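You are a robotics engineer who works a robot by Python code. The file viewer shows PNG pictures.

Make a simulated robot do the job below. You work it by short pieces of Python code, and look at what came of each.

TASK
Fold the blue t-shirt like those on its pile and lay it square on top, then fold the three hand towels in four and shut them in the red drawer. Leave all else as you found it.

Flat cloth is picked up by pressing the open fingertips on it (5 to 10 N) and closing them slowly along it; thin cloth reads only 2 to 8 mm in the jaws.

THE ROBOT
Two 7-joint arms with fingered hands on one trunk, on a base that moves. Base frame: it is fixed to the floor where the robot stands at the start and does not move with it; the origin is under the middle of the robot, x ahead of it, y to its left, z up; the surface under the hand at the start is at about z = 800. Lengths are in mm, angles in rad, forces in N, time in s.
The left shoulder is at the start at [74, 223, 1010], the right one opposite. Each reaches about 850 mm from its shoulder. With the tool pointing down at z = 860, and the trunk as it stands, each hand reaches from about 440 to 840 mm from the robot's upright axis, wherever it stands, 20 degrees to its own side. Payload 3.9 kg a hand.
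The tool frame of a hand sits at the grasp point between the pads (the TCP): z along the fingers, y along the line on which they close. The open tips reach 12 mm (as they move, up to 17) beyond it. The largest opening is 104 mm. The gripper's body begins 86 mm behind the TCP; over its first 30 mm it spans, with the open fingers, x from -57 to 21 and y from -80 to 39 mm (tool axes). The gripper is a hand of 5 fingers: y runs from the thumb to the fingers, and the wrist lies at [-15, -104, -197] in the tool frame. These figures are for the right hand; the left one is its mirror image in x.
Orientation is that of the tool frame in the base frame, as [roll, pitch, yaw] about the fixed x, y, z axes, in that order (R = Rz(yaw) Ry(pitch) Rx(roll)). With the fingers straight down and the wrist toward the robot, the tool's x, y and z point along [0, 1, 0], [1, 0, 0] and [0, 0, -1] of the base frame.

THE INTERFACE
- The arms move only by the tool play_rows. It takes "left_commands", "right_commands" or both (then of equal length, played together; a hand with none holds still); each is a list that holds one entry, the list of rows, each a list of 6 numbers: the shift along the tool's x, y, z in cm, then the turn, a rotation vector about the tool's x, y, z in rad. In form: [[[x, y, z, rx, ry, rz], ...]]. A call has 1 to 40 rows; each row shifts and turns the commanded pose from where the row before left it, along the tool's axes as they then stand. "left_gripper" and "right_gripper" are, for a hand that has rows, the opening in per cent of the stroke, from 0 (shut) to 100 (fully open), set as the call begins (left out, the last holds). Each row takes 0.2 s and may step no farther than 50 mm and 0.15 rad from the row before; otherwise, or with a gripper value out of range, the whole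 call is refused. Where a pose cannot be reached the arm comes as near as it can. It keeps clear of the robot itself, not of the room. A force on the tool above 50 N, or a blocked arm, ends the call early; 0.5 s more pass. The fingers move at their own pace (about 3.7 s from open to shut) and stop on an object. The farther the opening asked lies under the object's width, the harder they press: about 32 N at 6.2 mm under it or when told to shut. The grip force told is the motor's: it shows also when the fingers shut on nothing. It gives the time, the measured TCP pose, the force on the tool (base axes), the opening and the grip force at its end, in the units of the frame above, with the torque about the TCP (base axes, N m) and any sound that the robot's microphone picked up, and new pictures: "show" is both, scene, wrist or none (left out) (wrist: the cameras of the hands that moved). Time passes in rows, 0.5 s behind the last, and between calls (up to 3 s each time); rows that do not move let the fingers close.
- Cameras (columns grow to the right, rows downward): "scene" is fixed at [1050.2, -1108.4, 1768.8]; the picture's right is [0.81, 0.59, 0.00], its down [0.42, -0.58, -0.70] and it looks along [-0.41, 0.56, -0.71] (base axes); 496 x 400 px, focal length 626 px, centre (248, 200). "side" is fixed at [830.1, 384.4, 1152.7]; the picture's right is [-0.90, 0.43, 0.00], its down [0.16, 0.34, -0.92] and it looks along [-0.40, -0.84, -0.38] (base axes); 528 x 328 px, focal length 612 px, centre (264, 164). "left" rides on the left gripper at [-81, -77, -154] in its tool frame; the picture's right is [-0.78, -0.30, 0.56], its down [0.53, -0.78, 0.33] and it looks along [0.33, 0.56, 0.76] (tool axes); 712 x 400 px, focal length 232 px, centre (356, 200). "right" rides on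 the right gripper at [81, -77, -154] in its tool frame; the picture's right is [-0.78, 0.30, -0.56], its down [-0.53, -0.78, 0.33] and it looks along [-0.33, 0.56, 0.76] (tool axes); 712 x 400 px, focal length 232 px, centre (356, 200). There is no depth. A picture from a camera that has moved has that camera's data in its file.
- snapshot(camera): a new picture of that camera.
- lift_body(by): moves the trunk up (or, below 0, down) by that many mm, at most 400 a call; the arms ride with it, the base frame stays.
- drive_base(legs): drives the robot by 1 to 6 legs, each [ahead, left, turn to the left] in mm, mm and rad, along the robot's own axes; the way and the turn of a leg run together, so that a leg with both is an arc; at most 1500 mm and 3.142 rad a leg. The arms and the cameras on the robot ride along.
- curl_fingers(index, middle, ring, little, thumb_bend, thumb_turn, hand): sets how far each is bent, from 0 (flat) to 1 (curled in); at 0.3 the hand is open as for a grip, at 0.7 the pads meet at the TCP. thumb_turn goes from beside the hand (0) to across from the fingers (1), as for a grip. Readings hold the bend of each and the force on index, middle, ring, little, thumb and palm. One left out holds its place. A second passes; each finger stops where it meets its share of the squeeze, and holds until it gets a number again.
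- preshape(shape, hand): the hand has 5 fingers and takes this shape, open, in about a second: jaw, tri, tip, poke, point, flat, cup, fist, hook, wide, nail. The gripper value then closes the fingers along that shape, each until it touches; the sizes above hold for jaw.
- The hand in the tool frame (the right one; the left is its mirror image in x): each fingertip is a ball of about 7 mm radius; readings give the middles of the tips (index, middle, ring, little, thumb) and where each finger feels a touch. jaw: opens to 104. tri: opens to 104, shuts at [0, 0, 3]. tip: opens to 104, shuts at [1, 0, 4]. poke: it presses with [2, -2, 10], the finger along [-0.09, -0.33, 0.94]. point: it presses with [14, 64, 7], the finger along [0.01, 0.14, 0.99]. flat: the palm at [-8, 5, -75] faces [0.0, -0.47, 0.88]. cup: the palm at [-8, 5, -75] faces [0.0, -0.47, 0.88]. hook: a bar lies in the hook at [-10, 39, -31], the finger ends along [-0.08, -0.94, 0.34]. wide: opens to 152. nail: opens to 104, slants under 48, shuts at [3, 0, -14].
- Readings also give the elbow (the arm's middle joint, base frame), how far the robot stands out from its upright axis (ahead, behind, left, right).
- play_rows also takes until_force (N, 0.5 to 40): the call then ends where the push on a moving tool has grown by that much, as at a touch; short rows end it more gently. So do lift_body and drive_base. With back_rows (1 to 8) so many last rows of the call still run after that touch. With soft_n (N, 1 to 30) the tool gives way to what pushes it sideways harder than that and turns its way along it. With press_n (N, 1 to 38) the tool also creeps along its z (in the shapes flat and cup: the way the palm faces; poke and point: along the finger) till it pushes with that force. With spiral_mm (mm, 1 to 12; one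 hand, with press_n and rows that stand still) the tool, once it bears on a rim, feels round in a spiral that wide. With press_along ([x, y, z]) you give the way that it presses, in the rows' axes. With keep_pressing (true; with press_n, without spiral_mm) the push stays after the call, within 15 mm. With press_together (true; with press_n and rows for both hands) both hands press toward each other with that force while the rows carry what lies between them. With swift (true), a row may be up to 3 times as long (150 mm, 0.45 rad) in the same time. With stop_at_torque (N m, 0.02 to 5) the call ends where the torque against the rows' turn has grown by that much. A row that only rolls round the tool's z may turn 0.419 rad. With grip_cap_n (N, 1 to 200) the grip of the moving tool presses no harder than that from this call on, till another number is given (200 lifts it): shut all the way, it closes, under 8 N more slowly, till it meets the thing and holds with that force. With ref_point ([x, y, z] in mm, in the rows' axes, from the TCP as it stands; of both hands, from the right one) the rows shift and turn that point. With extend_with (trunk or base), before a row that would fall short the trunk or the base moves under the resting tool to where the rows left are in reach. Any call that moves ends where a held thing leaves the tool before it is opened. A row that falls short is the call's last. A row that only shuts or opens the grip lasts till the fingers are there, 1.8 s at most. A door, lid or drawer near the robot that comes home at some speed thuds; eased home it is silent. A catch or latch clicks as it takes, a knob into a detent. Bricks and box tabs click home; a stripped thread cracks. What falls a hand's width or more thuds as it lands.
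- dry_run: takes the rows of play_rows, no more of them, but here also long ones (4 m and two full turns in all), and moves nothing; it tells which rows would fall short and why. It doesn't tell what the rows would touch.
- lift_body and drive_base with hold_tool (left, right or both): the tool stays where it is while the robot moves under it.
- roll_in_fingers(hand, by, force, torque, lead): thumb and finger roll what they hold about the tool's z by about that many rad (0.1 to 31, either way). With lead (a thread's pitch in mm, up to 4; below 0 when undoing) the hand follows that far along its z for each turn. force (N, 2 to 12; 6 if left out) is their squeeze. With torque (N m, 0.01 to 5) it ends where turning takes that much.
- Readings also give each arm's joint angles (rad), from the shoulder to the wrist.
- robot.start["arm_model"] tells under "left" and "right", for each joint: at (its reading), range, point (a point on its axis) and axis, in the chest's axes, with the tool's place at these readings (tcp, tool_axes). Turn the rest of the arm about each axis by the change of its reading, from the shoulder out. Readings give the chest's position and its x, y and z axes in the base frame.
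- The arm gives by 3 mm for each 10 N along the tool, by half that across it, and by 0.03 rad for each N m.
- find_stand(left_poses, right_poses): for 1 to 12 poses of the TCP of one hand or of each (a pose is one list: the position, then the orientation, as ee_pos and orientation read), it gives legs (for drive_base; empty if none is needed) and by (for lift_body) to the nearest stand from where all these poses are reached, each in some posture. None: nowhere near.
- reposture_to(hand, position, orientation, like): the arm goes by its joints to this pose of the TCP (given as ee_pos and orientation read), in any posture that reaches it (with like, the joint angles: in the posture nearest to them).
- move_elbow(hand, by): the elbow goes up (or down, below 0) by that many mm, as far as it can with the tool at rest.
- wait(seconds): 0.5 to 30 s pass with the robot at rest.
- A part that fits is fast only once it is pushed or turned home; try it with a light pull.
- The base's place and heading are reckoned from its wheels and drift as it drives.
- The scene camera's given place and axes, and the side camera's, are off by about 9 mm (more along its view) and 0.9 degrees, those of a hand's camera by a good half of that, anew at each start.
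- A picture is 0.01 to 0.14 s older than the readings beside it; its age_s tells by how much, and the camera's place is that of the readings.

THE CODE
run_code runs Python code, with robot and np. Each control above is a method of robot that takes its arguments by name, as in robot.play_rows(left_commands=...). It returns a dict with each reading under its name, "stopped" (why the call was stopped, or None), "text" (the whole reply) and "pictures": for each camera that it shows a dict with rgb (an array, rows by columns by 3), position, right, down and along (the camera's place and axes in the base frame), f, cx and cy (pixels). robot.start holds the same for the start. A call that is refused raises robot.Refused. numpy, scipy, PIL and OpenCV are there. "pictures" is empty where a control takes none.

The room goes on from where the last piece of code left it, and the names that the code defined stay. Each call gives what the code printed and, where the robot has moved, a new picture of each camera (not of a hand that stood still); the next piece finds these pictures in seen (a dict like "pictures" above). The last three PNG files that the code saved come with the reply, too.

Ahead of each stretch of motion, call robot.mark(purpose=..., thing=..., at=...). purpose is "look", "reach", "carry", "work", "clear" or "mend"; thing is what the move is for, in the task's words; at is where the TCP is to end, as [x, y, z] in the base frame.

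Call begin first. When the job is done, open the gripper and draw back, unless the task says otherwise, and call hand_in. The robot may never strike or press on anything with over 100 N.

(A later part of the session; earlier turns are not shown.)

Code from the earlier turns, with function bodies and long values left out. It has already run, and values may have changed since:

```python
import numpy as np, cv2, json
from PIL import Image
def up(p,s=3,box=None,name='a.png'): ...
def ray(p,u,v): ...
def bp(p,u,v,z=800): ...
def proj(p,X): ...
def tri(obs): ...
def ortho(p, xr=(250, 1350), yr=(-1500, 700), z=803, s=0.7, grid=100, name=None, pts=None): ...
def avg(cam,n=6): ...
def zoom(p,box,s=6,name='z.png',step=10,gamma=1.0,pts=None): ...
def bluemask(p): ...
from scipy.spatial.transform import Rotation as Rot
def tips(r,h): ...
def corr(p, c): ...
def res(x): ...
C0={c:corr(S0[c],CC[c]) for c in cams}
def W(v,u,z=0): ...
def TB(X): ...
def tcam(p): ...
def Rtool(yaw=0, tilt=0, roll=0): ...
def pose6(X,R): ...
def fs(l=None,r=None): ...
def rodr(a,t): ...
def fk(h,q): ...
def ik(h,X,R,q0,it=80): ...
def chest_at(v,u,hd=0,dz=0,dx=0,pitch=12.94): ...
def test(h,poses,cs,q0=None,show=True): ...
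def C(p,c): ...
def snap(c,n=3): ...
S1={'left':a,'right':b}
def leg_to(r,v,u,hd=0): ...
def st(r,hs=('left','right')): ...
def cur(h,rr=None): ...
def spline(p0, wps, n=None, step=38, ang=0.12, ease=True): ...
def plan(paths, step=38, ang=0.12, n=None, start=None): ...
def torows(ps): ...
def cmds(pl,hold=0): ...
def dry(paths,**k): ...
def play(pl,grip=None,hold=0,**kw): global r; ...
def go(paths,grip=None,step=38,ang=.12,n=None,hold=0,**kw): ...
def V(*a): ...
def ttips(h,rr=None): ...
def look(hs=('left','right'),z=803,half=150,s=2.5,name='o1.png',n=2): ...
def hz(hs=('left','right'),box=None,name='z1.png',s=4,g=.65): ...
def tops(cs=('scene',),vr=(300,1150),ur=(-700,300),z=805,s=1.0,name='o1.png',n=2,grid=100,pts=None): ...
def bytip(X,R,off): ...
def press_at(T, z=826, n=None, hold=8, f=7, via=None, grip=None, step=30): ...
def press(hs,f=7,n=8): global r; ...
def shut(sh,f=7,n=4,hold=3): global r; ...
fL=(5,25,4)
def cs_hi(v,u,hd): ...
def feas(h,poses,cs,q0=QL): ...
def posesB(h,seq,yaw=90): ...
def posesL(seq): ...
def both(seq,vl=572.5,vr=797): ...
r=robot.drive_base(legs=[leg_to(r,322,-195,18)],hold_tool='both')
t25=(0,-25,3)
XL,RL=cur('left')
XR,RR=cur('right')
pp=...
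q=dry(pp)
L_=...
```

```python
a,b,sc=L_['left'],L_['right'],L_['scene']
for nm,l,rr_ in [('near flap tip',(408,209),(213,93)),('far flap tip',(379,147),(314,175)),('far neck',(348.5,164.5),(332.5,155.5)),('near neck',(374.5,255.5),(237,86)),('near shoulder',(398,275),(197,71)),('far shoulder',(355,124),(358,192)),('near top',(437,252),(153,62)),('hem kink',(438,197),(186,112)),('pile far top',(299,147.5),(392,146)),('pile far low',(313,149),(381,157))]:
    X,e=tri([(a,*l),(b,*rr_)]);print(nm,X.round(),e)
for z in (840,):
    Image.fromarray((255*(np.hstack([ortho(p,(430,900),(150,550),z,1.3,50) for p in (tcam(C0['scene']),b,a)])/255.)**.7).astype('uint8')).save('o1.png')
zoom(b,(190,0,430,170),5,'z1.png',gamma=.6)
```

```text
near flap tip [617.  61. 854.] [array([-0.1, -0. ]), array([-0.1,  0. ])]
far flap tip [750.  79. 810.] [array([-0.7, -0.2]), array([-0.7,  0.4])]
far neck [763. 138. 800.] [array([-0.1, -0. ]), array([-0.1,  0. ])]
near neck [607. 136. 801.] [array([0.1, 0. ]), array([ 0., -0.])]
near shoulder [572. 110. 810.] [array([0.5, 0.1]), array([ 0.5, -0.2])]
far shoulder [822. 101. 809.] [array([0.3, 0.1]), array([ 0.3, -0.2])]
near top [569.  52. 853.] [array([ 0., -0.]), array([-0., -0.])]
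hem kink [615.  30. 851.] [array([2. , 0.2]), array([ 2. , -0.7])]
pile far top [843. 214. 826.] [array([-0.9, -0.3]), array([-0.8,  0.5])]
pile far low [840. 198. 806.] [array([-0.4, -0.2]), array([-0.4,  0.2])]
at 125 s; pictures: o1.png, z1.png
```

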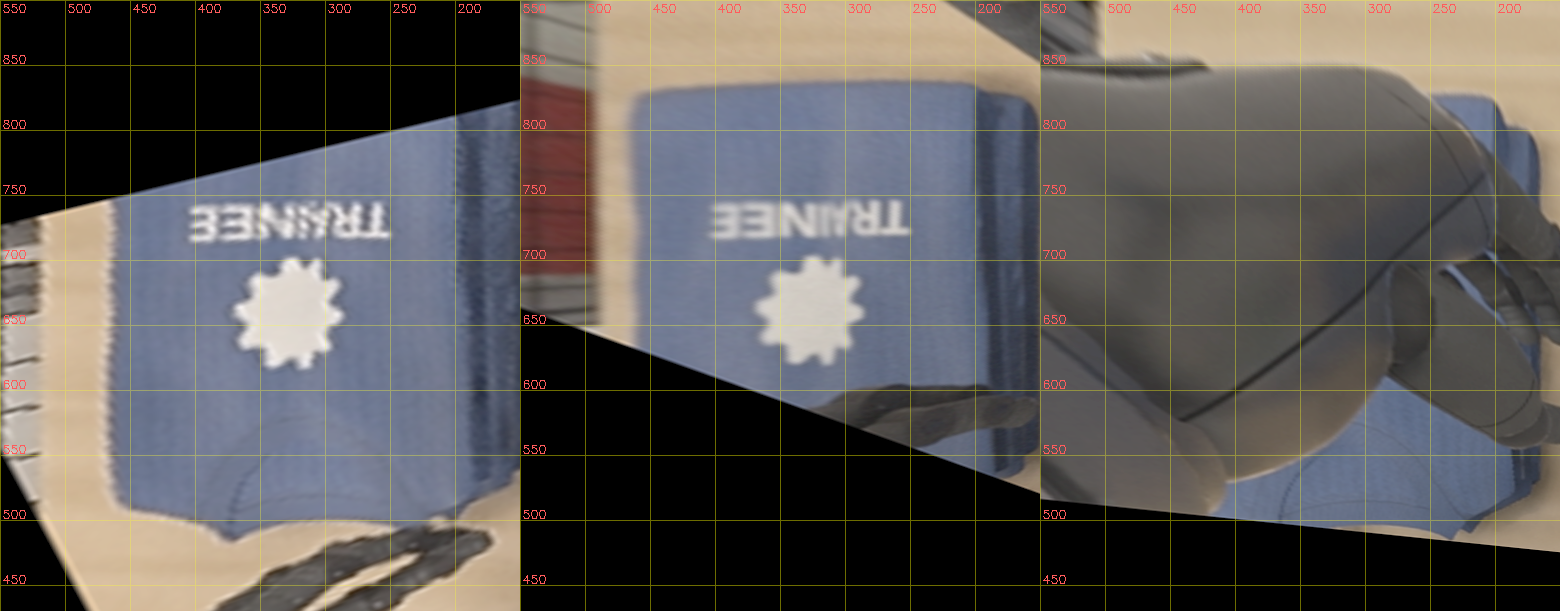

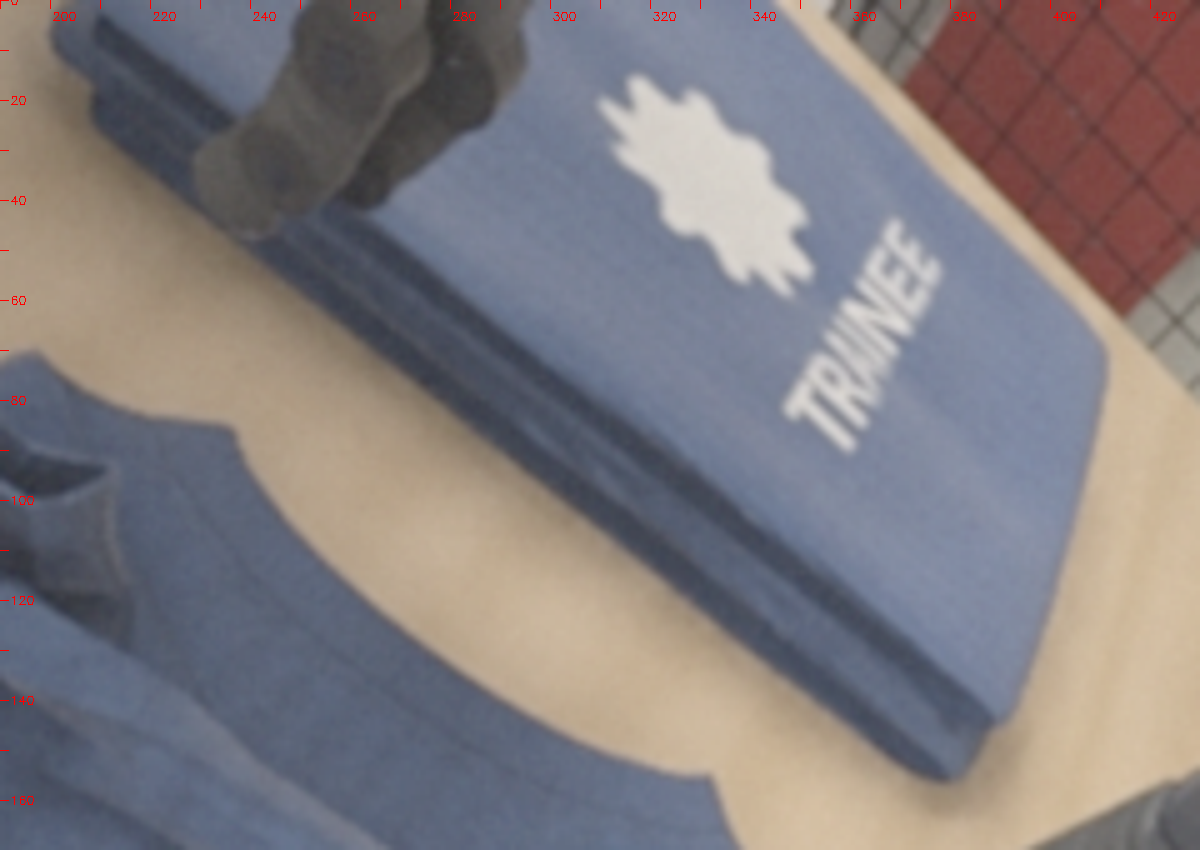

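```python
robot.mark(purpose="mend",thing="blue t-shirt",at=W(790,70,830).round().tolist())
fLL=(10,26,4);fRR=(-10,25,4)
pa={'left':[(V(592,30,895),Rtool(45,0,8)),bytip((590,5,868),Rtool(70,0,18),fLL),bytip((592,10,846),Rtool(72,0,20),fLL)],
    'right':[(V(790,-20,895),Rtool(90,0,8)),bytip((795,12,860),Rtool(90,0,18),fRR),bytip((795,17,833),Rtool(90,0,20),fRR)]}
pb={'left':[bytip((592,50,840),Rtool(72,0,20),fLL),bytip((592,78,829),Rtool(72,0,18),fLL),bytip((592,88,823),Rtool(72,0,15),fLL)],
    'right':[bytip((795,52,830),Rtool(90,0,20),fRR),bytip((795,76,823),Rtool(90,0,16),fRR),bytip((795,85,820),Rtool(90,-3,13),fRR)]}
q=dry({h:pa[h]+pb[h] for h in pa},step=20)
if 'every row' in q['text']:
    go(pa,step=25);go(pb,step=10)
    L_=tops(('scene','left','right'),vr=(500,880),ur=(-260,160),z=820,s=1.25,grid=50)
```

```text
18 rows: every row is in reach
left fingertips at the last pose, as now bent (base frame): [[592.0, 158.0, 823.0], [575.0, 162.0, 823.0], [559.0, 167.0, 827.0], [545.0, 174.0, 838.0], [577.0, 111.0, 837.0]]
right fingertips at the last pose, as now bent (base frame): [[762.0, 182.0, 818.0], [779.0, 184.0, 820.0], [796.0, 187.0, 824.0], [809.0, 194.0, 836.0], [774.0, 132.0, 832.0]]
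t 128.0 stopped None base [ 323. -195.] 18.6 chest [ 298. -201. 1223.]
  left tcp [593.2 -14.7 858.7] F [ 0.3  1.  -0.4] w 38.2 g 0.1 ff [0.0, 0.0, 0.1, 0.0, 0.0, 0.1] q [1.06, 0.52, -1.54, 2.12, 0.88, -1.86, 2.48] elb [ 459.  241. 1077.]
  right tcp [785.1  -5.6 844.8] F [-0.9  0.2  0.1] w 35.2 g 0.1 ff [0.0, 0.0, 0.1, 0.0, 0.0, 0.0] q [1.28, 0.13, -1.59, 1.1, 1.4, -1.1, -0.27] elb [ 709. -320. 1126.]
  > left joints allow a turn about the tool's z of: [2.094, -0.698]
  > right joints allow a turn about the tool's z of: [2.094, -0.698]
t 130.8 stopped None base [ 323. -195.] 18.6 chest [ 298. -200. 1224.]
  left tcp [594.3  61.9 832.8] F [0.8 0.1 0.3] w 38.2 g 0.1 ff [0.0, 0.1, 0.1, 0.1, 0.0, 0.0] q [1.04, 0.7, -1.57, 2.11, 0.76, -1.76, 2.35] elb [ 413.  279. 1087.]
  right tcp [785.1  61.7 829. ] F [-0.6 -0.7  0.1] w 35.2 g 0.0 ff [0.0, 0.0, 0.0, 0.0, 0.0, 0.0] q [1.25, -0.02, -1.59, 0.92, 1.38, -0.94, -0.31] elb [ 690. -276. 1115.]
  > left joints allow a turn about the tool's z of: [1.745, -0.873]
  > right joints allow a turn about the tool's z of: [1.571, -0.349]
at 131 s; pictures: scene, right, left, side, o1.png
```

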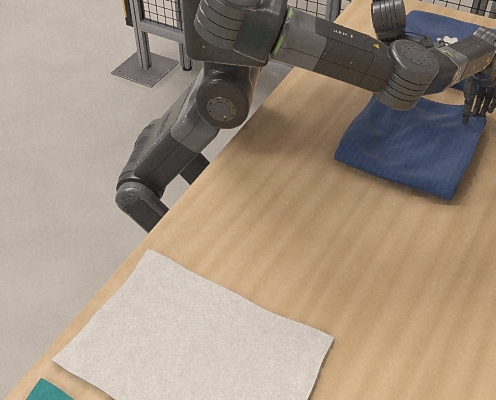

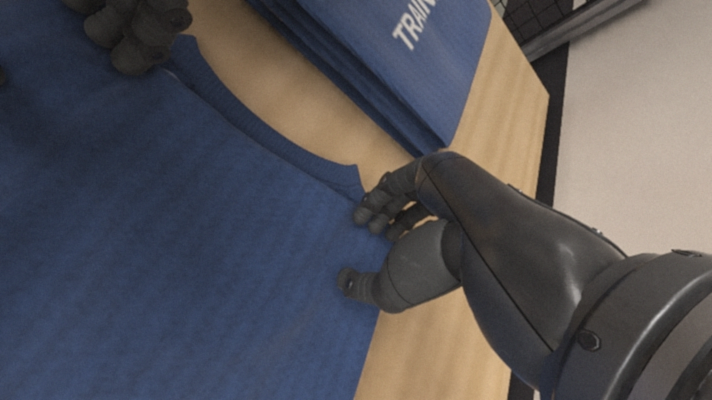

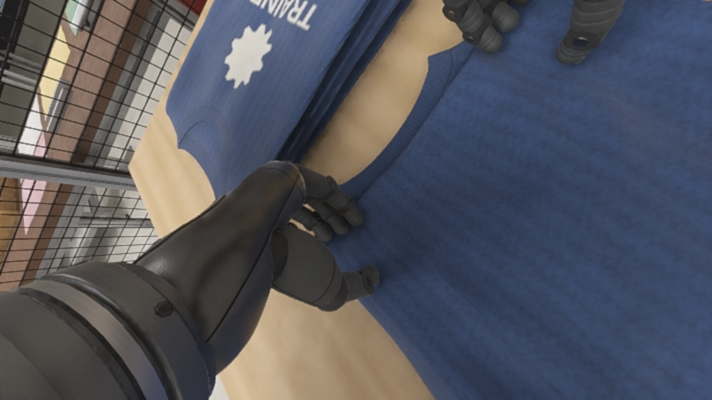

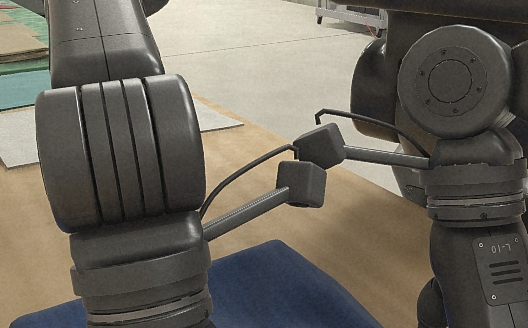

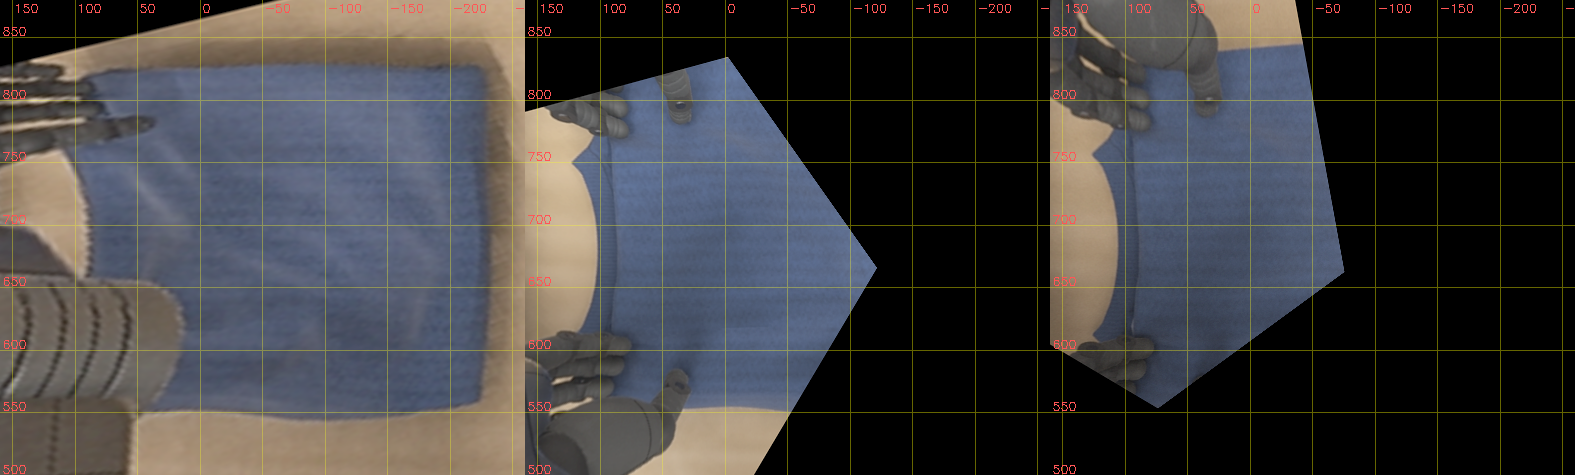

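```python
def campos(h,X=None,R=None):
    if X is None: X,R=cur(h)
    return X+TB(R@np.array([-81 if h=='left' else 81,-77,-154.]))
print('cam gap now',np.linalg.norm(campos('left')-campos('right')))
RL2,RR2=Rtool(80,0,5),Rtool(93,0,4)
TL,TR=V(584,71,830),V(798,67,828)
print('cam gap then',np.linalg.norm(campos('left',TL,RL2)-campos('right',TR,RR2)))
robot.mark(purpose="reach",thing="blue t-shirt",at=W(798,67,818).round().tolist())
pp={'left':[(V(590,66,846),Rtool(75,0,12)),(TL+V(0,0,10),RL2),(TL,RL2)],'right':[(V(791,64,842),Rtool(91,-2,10)),(TR+V(0,0,10),RR2),(TR,RR2)]}
q=dry(pp,n=6)
if 'every row' in q['text']:
    go(pp,n=6,grip=52)
    m0={h:np.array(r[h+'_moment']) for h in ('left','right')};f0={h:np.array(r[h+'_force']) for h in ('left','right')}
    press(['left','right'],f=8,n=7)
    def cop(h):
        R=cur(h)[1];M=R.T@(np.array(r[h+'_moment'])-m0[h]);Fo=R.T@(np.array(r[h+'_force'])-f0[h])
        return np.round([-M[1]/Fo[2]*1000,M[0]/Fo[2]*1000],1),Fo.round(1)
    for h in ('left','right'): print(h,cop(h),ttips(h).round(1))
    L_=look(half=90,s=4,z=810)
```

```text
cam gap now 39.87974891632821
cam gap then 67.89561007024686
6 rows: every row is in reach
left fingertips at the last pose, as now bent (base frame): [[578.0, 168.0, 824.0], [561.0, 170.0, 825.0], [544.0, 171.0, 828.0], [529.0, 175.0, 840.0], [570.0, 118.0, 829.0]]
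right fingertips at the last pose, as now bent (base frame): [[773.0, 190.0, 822.0], [789.0, 193.0, 822.0], [806.0, 196.0, 826.0], [820.0, 203.0, 838.0], [788.0, 140.0, 827.0]]
t 132.5 stopped None base [ 323. -195.] 18.6 chest [ 298. -200. 1224.]
  left tcp [583.8  71.2 829.9] F [0.3 0.1 0.2] w 53.6 g 0.0 ff [0.0, 0.0, 0.1, 0.0, 0.0, 0.0] q [1.02, 0.62, -1.63, 2.11, 0.68, -1.96, 2.56] elb [ 431.  261. 1075.]
  right tcp [797.7  67.6 827.4] F [-1.  -0.3  0.1] w 52.2 g 0.1 ff [0.0, 0.0, 0.0, 0.1, 0.0, 0.0] q [1.18, 0.02, -1.46, 0.86, 1.51, -0.87, -0.59] elb [ 688. -291. 1096.]
  > left joints allow a turn about the tool's z of: [2.094, -0.524]
  > right joints allow a turn about the tool's z of: [1.92, -0.349]
t 134.4 stopped None base [ 323. -195.] 18.6 chest [ 297. -201. 1224.]
  left tcp [584.6  70.  818.2] F [0.9 0.9 6.7] w 53.4 g 0.0 ff [0.0, 0.0, 0.0, 0.0, 0.1, 0.1] q [1.0, 0.6, -1.65, 2.08, 0.65, -1.94, 2.55] elb [ 431.  258. 1069.]
  right tcp [797.6  67.5 815.6] F [-0.6  0.4  8.1] w 54.3 g 0.0 ff [0.0, 0.0, 0.1, 0.1, 0.1, 0.0] q [1.16, 0.0, -1.45, 0.82, 1.51, -0.86, -0.62] elb [ 684. -286. 1090.]
  > left joints allow a turn about the tool's z of: [2.094, -0.524]
  > right joints allow a turn about the tool's z of: [1.92, -0.349]
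left (array([ 6.1, 19.6]), array([-0.4,  0.4, -6.6])) [[596.1 102.5 809.9]
 [579.2 104.3 810.4]
 [563.3 109.5 815.9]
 [549.7 113.5 827.8]
 [577.9  35.7 818.3]]
right (array([  1.2, -22.5]), array([-0.5,  0.1, -8. ])) [[790.9 100.6 810.1]
 [807.3 101.  809.2]
 [822.9 104.  812.5]
 [837.2 106.4 824.8]
 [799.   32.2 815.5]]
at 134 s; pictures: scene, right, left, side, o1.png
```

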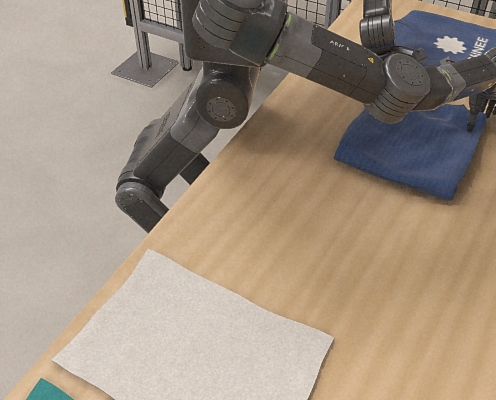

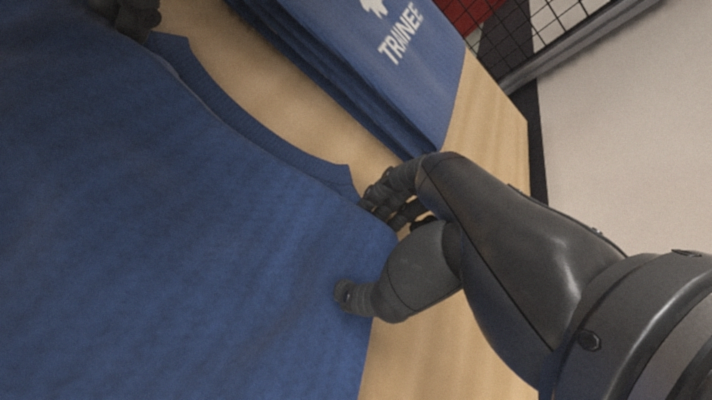

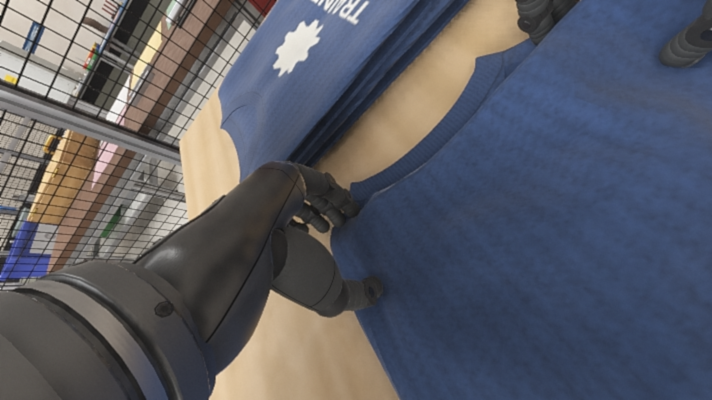

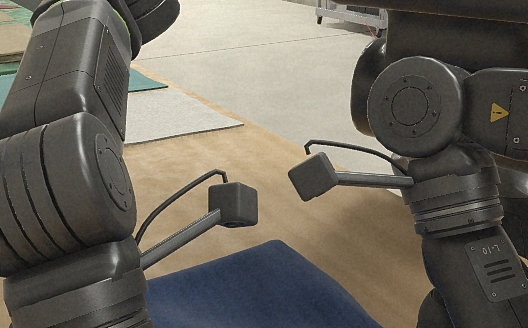

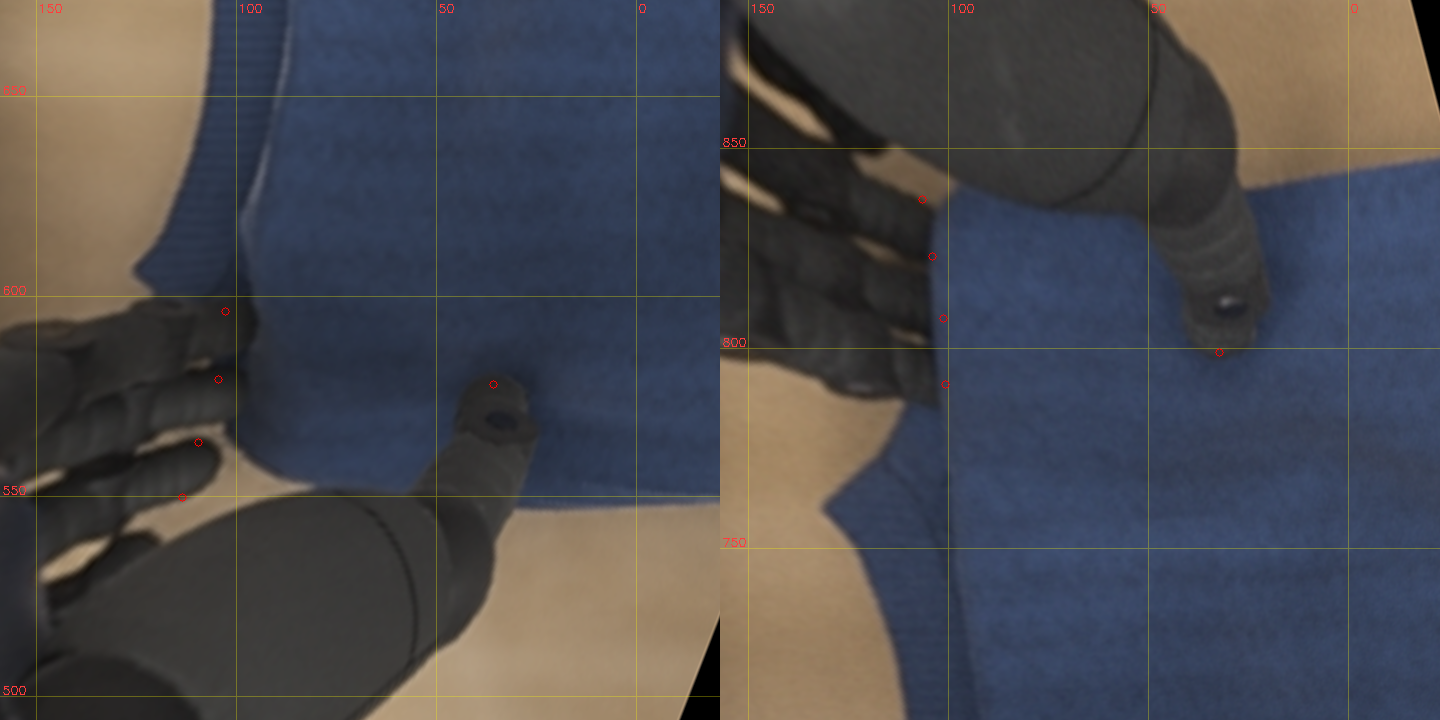

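```python
XL,RL=cur('left');XR,RR=cur('right')
def rollR(R,d): return R@Rot.from_euler('x',np.radians(d)).as_matrix()
def ydir(R):
    y=TB(R[:,1]);y[2]=0;return y/np.linalg.norm(y)
pl={}
for h,X,R,d0,d1 in (('left',XL,RL,0,7),('right',XR,RR,1.8,9)):
    ps=[(X,R)]
    for i in range(1,8):
        s_=i/7;ps.append((X-ydir(R)*19*s_,rollR(R,d0+(d1-d0)*s_**1.5)))
    pl[h]=ps
play(pl,grip=0,hold=4,press_n=8)
for h in ('left','right'): print(h,cop(h),ttips(h).round(1))
Image.fromarray(np.hstack([zoom(avg('left',2),(280,0,640,330),2.2,None,gamma=.55),zoom(avg('right',2),(70,0,430,330),2.2,None,gamma=.55)])).save('z2.png')
```

```text
t 137.2 stopped None base [ 323. -195.] 18.6 chest [ 297. -201. 1224.]
  left tcp [580.8  50.1 817.1] F [ 1.  -0.7  5.7] w 12.2 g 32.1 ff [0.0, 0.0, 0.1, 0.0, 0.0, 0.1] q [0.98, 0.63, -1.59, 2.1, 0.71, -1.86, 2.54] elb [ 421.  262. 1066.]
  right tcp [797.6  48.2 815.3] F [-1.6 -0.4  7.5] w 1.8 g 32.0 ff [0.0, 0.0, 0.1, 0.0, 0.1, 0.0] q [1.2, -0.04, -1.51, 0.77, 1.47, -0.99, -0.56] elb [ 682. -271. 1103.]
  > left joints allow a turn about the tool's z of: [2.269, -0.524]
  > right joints allow a turn about the tool's z of: [1.745, -0.175]
left (array([  0.8, -17.2]), array([-0.9, -1.8, -5.2])) [[587.4  61.2 811.5]
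 [571.5  59.6 812.9]
 [554.1  62.  815.2]
 [540.2  70.3 826.3]
 [580.2  41.5 819. ]]
right (array([ 12. , -21.5]), array([ 0.6, -1.8, -7.2])) [[791.9  51.5 810.1]
 [809.6  51.2 809.3]
 [826.2  49.6 814.2]
 [839.8  56.  826.6]
 [799.5  26.8 816. ]]
at 138 s; pictures: scene, right, left, side, z2.png
```

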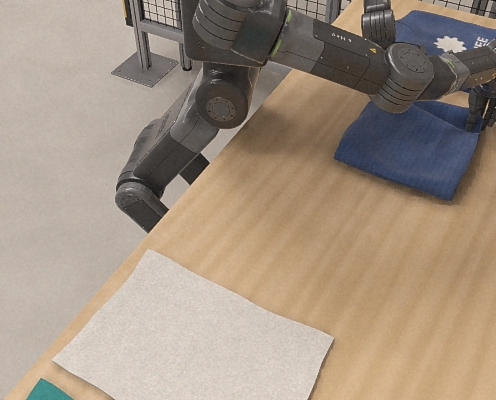

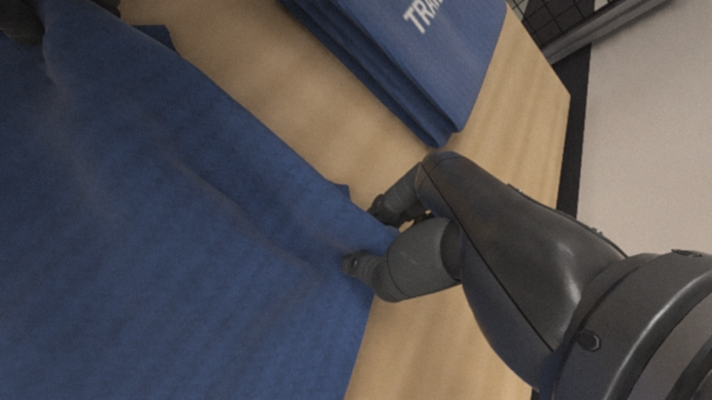

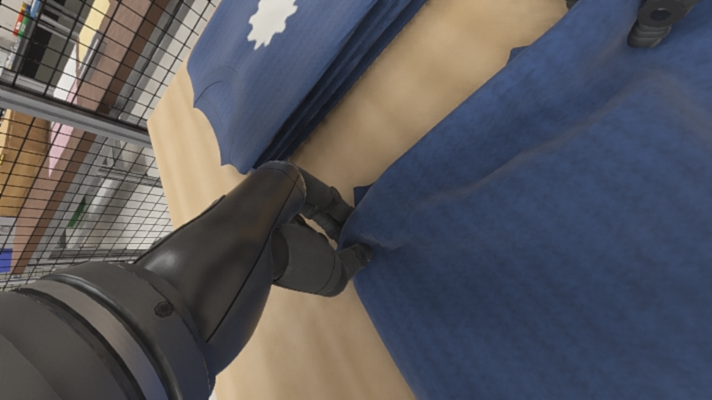

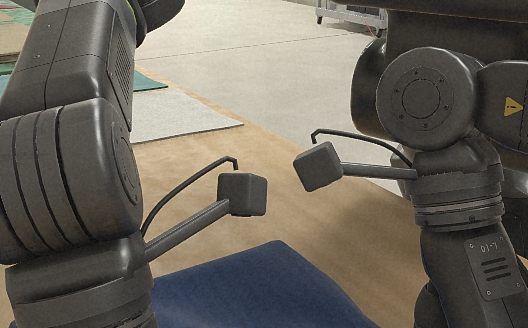

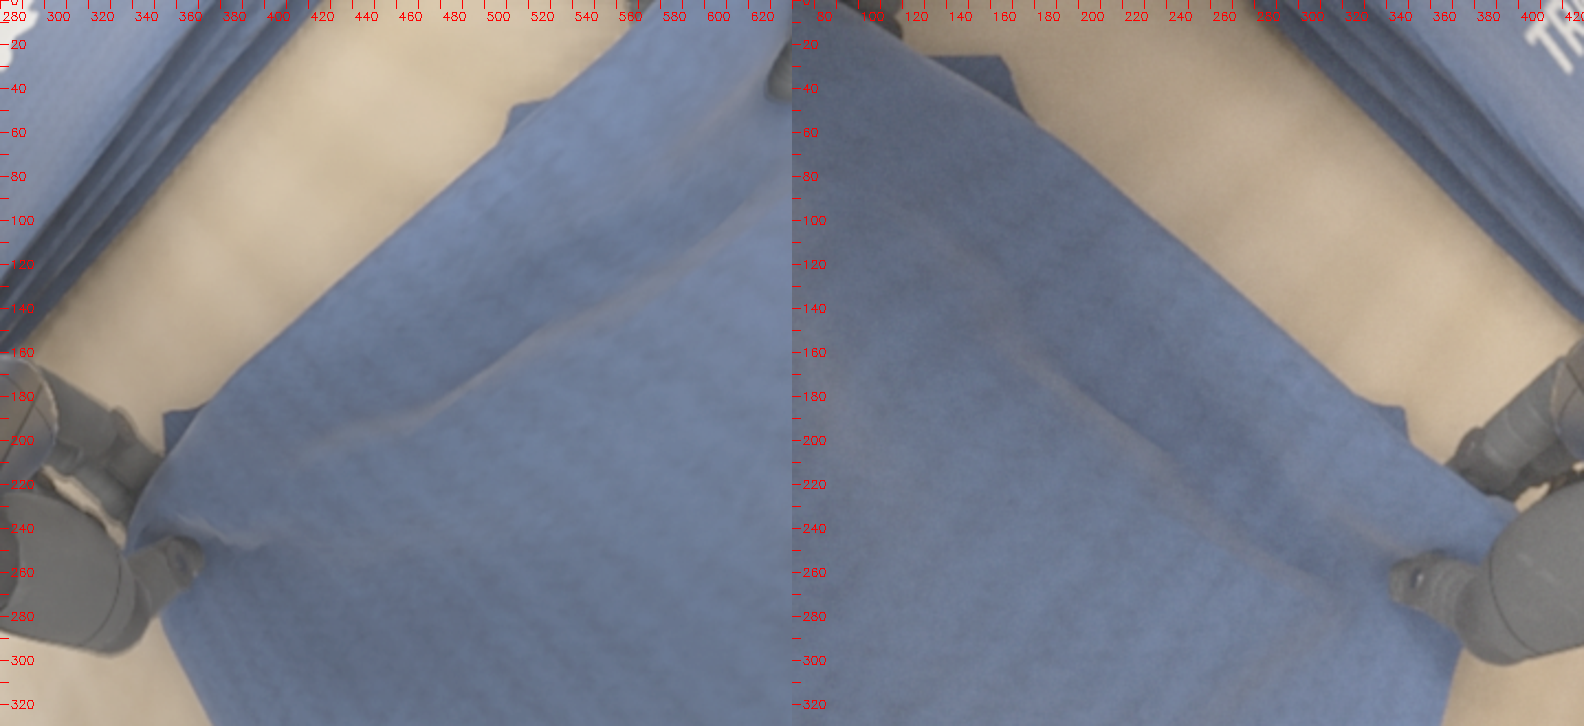

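```python
robot.mark(purpose="carry",thing="blue t-shirt",at=W(580,220,870).round().tolist())
XL,RL=cur('left');XR,RR=cur('right')
pp={'left':[(XL+V(0,-12,85),Rtool(80,0,5))],'right':[(XR+V(0,-12,87),Rtool(93,0,5))]}
go(pp,step=16)
for h in ('left','right'): print(h,ttips(h).round(1))
Image.fromarray(np.hstack([zoom(avg('left',2),(280,0,640,330),2.2,None,gamma=.55),zoom(avg('right',2),(70,0,430,330),2.2,None,gamma=.55)])).save('z2.png')
zoom(avg('scene',3),(330,50,496,230),6,'z1.png',gamma=.6)
```

```text
t 140.3 stopped None base [ 323. -195.] 18.6 chest [ 299. -201. 1224.]
  left tcp [581.   38.6 899.8] F [ 0.4 -0.3  0.5] w 0.0 g 31.7 ff [0.0, 0.0, 0.0, 0.0, 0.0, 0.0] q [1.31, 0.51, -1.74, 2.22, 1.01, -2.01, 2.78] elb [ 486.  248. 1141.]
  right tcp [798.2  35.  899.2] F [-0.7 -0.  -0.7] w 0.0 g 32.1 ff [0.0, 0.0, 0.1, 0.1, 0.0, 0.0] q [1.28, 0.18, -1.44, 1.15, 1.47, -0.99, -0.4] elb [ 713. -337. 1128.]
  > left joints allow a turn about the tool's z of: [2.094, -0.175]
  > right joints allow a turn about the tool's z of: [2.269, -0.698]
left [[588.5  47.5 893.5]
 [576.2  45.5 894.6]
 [554.   44.3 899.5]
 [540.   48.4 911.3]
 [586.6  30.1 898.2]]
right [[791.4  39.2 893.5]
 [809.2  40.5 893.5]
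 [826.8  36.5 898.3]
 [840.4  40.9 911.4]
 [798.   20.4 897.8]]
at 141 s; pictures: scene, right, left, side, z2.png, z1.png
```

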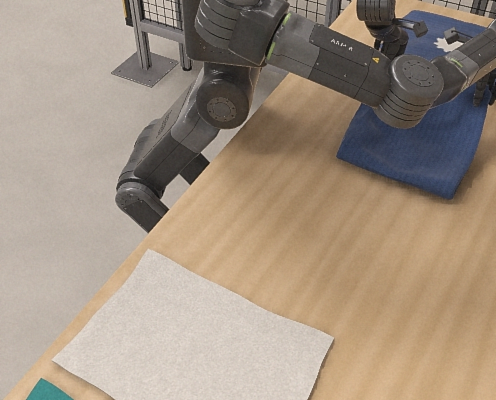

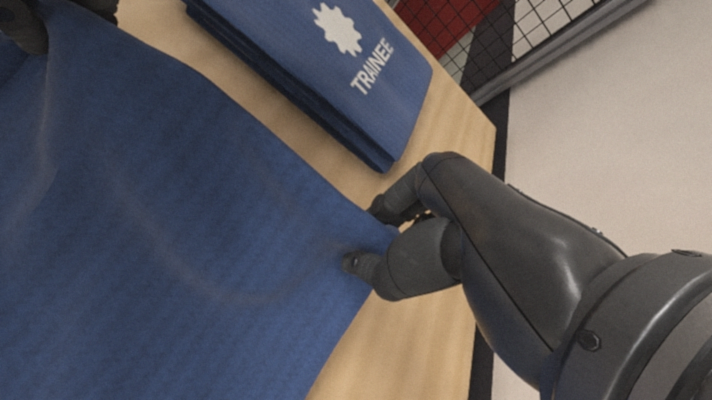

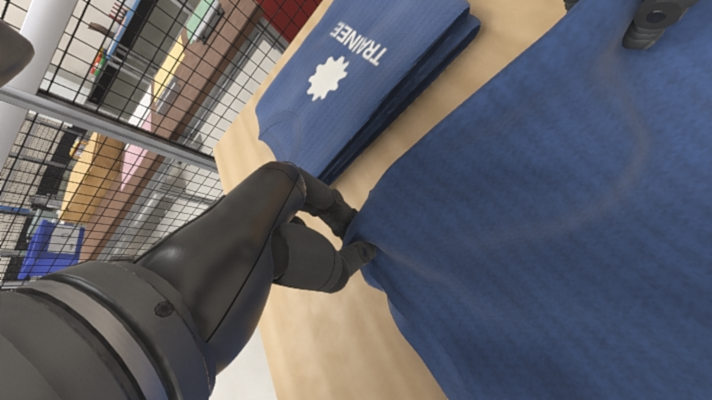

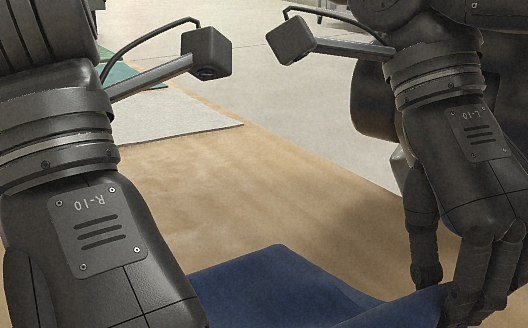

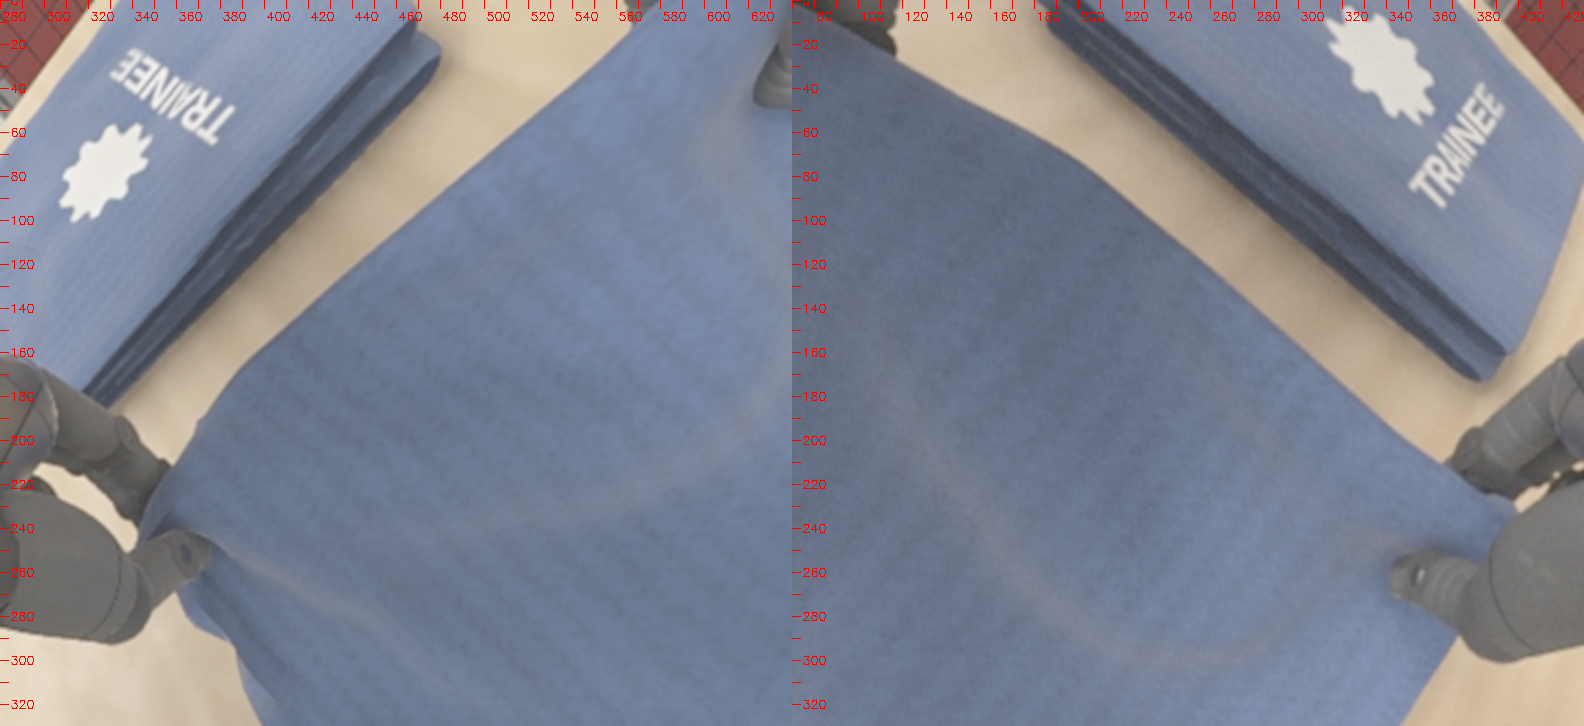

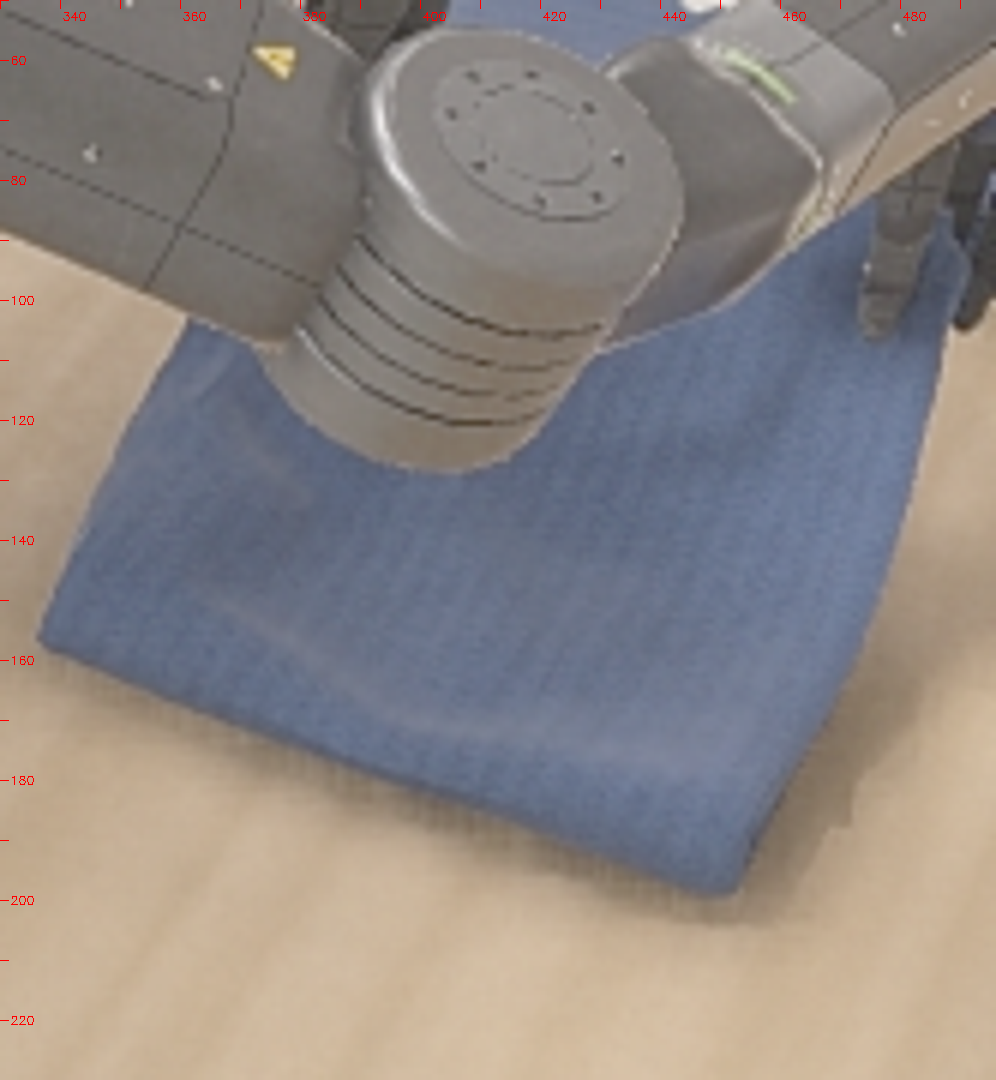

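```python
s0=tcam(C0['scene'])
for uv in [(218,47),(285,72),(222,43),(293,65)]: print('rail',uv,[bp(s0,*uv,z).round() for z in (0,60,120)])
for uv in [(186,70),(143,72)]: print('post',uv,bp(s0,*uv,0).round())
sd=tcam(C0['side']);print('side cam',sd['position'].round())
def pair(v,u,z,ang,rl=0,hs=108.6,yl=-10,yr=3,tl=0,tr=0):
    # ang: yaw of the packet's pinch (90 at the pick, 0 on the pile)
    d=V(np.sin(np.radians(ang)),-np.cos(np.radians(ang)),0)
    return {'left':(V(v,u,z)-d*hs,Rtool(ang+yl,tl,rl)),'right':(V(v,u,z)+d*hs,Rtool(ang+yr,tr,rl))}
def pp_(L): return {h:[p[h] for p in L] for h in ('left','right')}
lay=[pair(870,329,1110,0),pair(790,329,1070,0,-5),pair(680,329,970,0,-15),pair(580,329,872,0,-25),pair(520,329,865,0,0)]
P_=pp_(lay)
print(fs([pose6(W(*X),R) for X,R in P_['left']],[pose6(W(*X),R) for X,R in P_['right']]))
for hd in (0,10,20,30):
  for v0 in (180,250):
    for u0 in (50,120,190):
        cs=cs_hi(v0,u0,hd);o=[]
        for h in ('left','right'):
            f_=[feas(h,[p],cs) for p in P_[h]]
            o.append(''.join('+' if x[0]<3 else '.' for x in f_))
            if h=='left': o.append(int(max(x[2][0][1] for x in f_)))
        print(hd,v0,u0,o)
```

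```text
rail (218, 47) [array([-605., 1152.,    0.]), array([-554., 1071.,   60.]), array([-502.,  990.,  120.])]
rail (285, 72) [array([-202., 1117.,    0.]), array([-164., 1037.,   60.]), array([-126.,  957.,  120.])]
rail (222, 43) [array([-606., 1195.,    0.]), array([-555., 1112.,   60.]), array([-504., 1030.,  120.])]
rail (293, 65) [array([-194., 1190.,    0.]), array([-157., 1107.,   60.]), array([-119., 1025.,  120.])]
post (186, 70) [-637.  899.    0.]
post (143, 72) [-813.  784.    0.]
side cam [ 873.  276. 1151.]
([[75.0, 375.0, 0.0]], 0.0)
0 180 50 ['+++++', 602, '.++++']
0 180 120 ['+++++', 668, '.++++']
0 180 190 ['+++++', 722, '+++++']
0 250 50 ['+++++', 602, '.++++']
0 250 120 ['+++++', 672, '+++++']
0 250 190 ['++++.', 733, '+++++']
10 180 50 ['.++++', 597, '.++++']
10 180 120 ['+++++', 659, '+++++']
10 180 190 ['+++++', 710, '+++++']
10 250 50 ['+++++', 599, '+++++']
10 250 120 ['+++++', 667, '+++++']
10 250 190 ['+++++', 724, '+++++']
20 180 50 ['.++++', 580, '+++++']
20 180 120 ['.++++', 640, '+++++']
20 180 190 ['.++++', 691, '+++++']
20 250 50 ['+++++', 586, '+++++']
20 250 120 ['+++++', 651, '+++++']
20 250 190 ['+++++', 706, '+++++']
30 180 50 ['..+++', 557, '+++++']
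30 180 120 ['.++++', 616, '+++++']
30 180 190 ['.++++', 667, '+++++']
30 250 50 ['.++++', 566, '+++++']
30 250 120 ['.++++', 629, '+++++']
30 250 190 ['+++++', 683, '+++++']
at 141 s; pictures: scene, side
```

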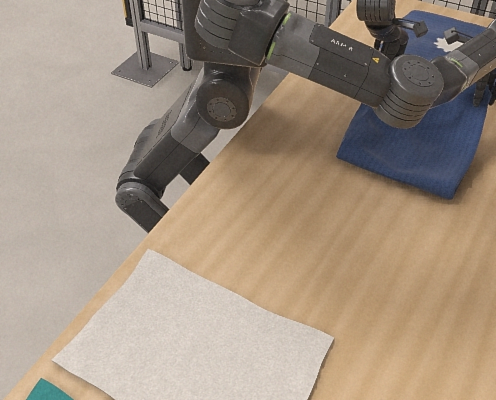

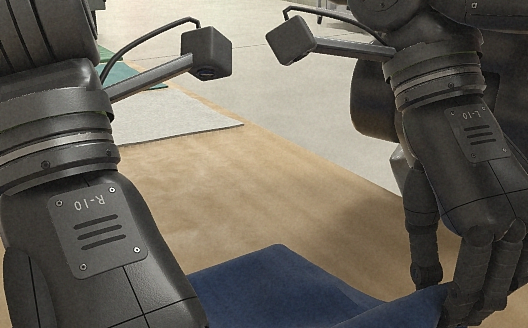

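```python
cands={'S0l':tcam(C0['left']),'S1l':S1['left'],'a':a,'b':b,'Ll':L_['left'],'Lr':L_['right'],'nl':snap('left',1),'nr':snap('right',1)}
ims=[]
for k,p in cands.items():
    uv,d=proj(p,sd['position']);print(k,uv.round(),d.round())
    if d>0 and 0<uv[0]<712 and 0<uv[1]<400:
        im=p['rgb'].copy();cv2.circle(im,tuple(int(x) for x in uv),14,(255,0,0),1);ims.append(im)
if ims: Image.fromarray(np.vstack(ims[:3])).save('z1.png')
```

```text
S0l [ 83. 166.] 400.0
S1l [204. 202.] 552.0
a [ -8. -12.] 219.0
b [669. -60.] 212.0
Ll [ 837. 2902.] -33.0
Lr [1663. -535.] 56.0
nl [  157. -1699.] 48.0
nr [ 847. -106.] 133.0
at 141 s; pictures: z1.png
```

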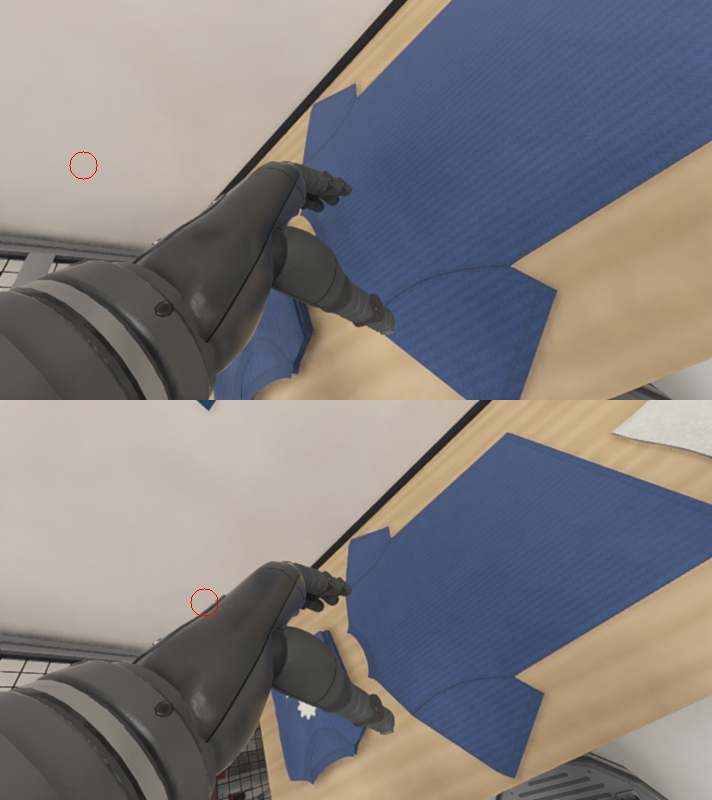

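```python
c1=[pair(715,30,1005,78,3),pair(765,30,1120,52,0)];c2=[pair(840,55,1150,28),pair(905,90,1150,9)]
q=dry(pp_(c1+c2),step=30)
if 'every row' in q['text']:
    go(pp_(c1),step=28)
    for h in ('left','right'): print(h,ttips(h).round(1))
    zoom(avg('scene',3),(300,0,496,200),5,'z1.png',gamma=.6)
```

```text
19 rows: every row is in reach
left fingertips at the last pose, as now bent (base frame): [[867.0, 304.0, 1145.0], [860.0, 315.0, 1145.0], [853.0, 336.0, 1150.0], [853.0, 350.0, 1162.0], [849.0, 302.0, 1148.0]]
right fingertips at the last pose, as now bent (base frame): [[920.0, 107.0, 1145.0], [926.0, 90.0, 1144.0], [926.0, 72.0, 1149.0], [933.0, 60.0, 1162.0], [904.0, 95.0, 1147.0]]
t 144.0 stopped None base [ 323. -195.] 18.6 chest [ 299. -201. 1224.]
  left tcp [ 680.    97.4 1119.9] F [ 0.  -0.4 -0.6] w 0.0 g 32.0 ff [0.1, 0.1, 0.0, 0.1, 0.1, 0.0] q [2.09, 0.71, -1.82, 2.13, 1.31, -1.59, 1.79] elb [ 418.  284. 1347.]
  right tcp [ 851.3  -36.6 1120.1] F [-1.   0.4 -1. ] w 0.0 g 31.5 ff [0.1, 0.1, 0.0, 0.0, 0.1, 0.1] q [1.64, 0.44, -1.35, 1.5, 1.33, -1.24, 0.46] elb [ 733. -417. 1245.]
  > left joints allow a turn about the tool's z of: [4.189, -1.92]
  > right joints allow a turn about the tool's z of: [2.269, -1.571]
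left [[ 691.7  100.3 1114.5]
 [ 678.7  105.2 1115.1]
 [ 662.1  118.5 1119.6]
 [ 652.7  129.7 1131.5]
 [ 681.5   87.5 1119. ]]
right [[ 847.9  -29.  1114.6]
 [ 864.   -38.1 1113.3]
 [ 874.7  -53.1 1119.2]
 [ 887.6  -58.9 1132.6]
 [ 846.4  -49.4 1116.8]]
at 146 s; pictures: scene, right, left, side, z1.png
```

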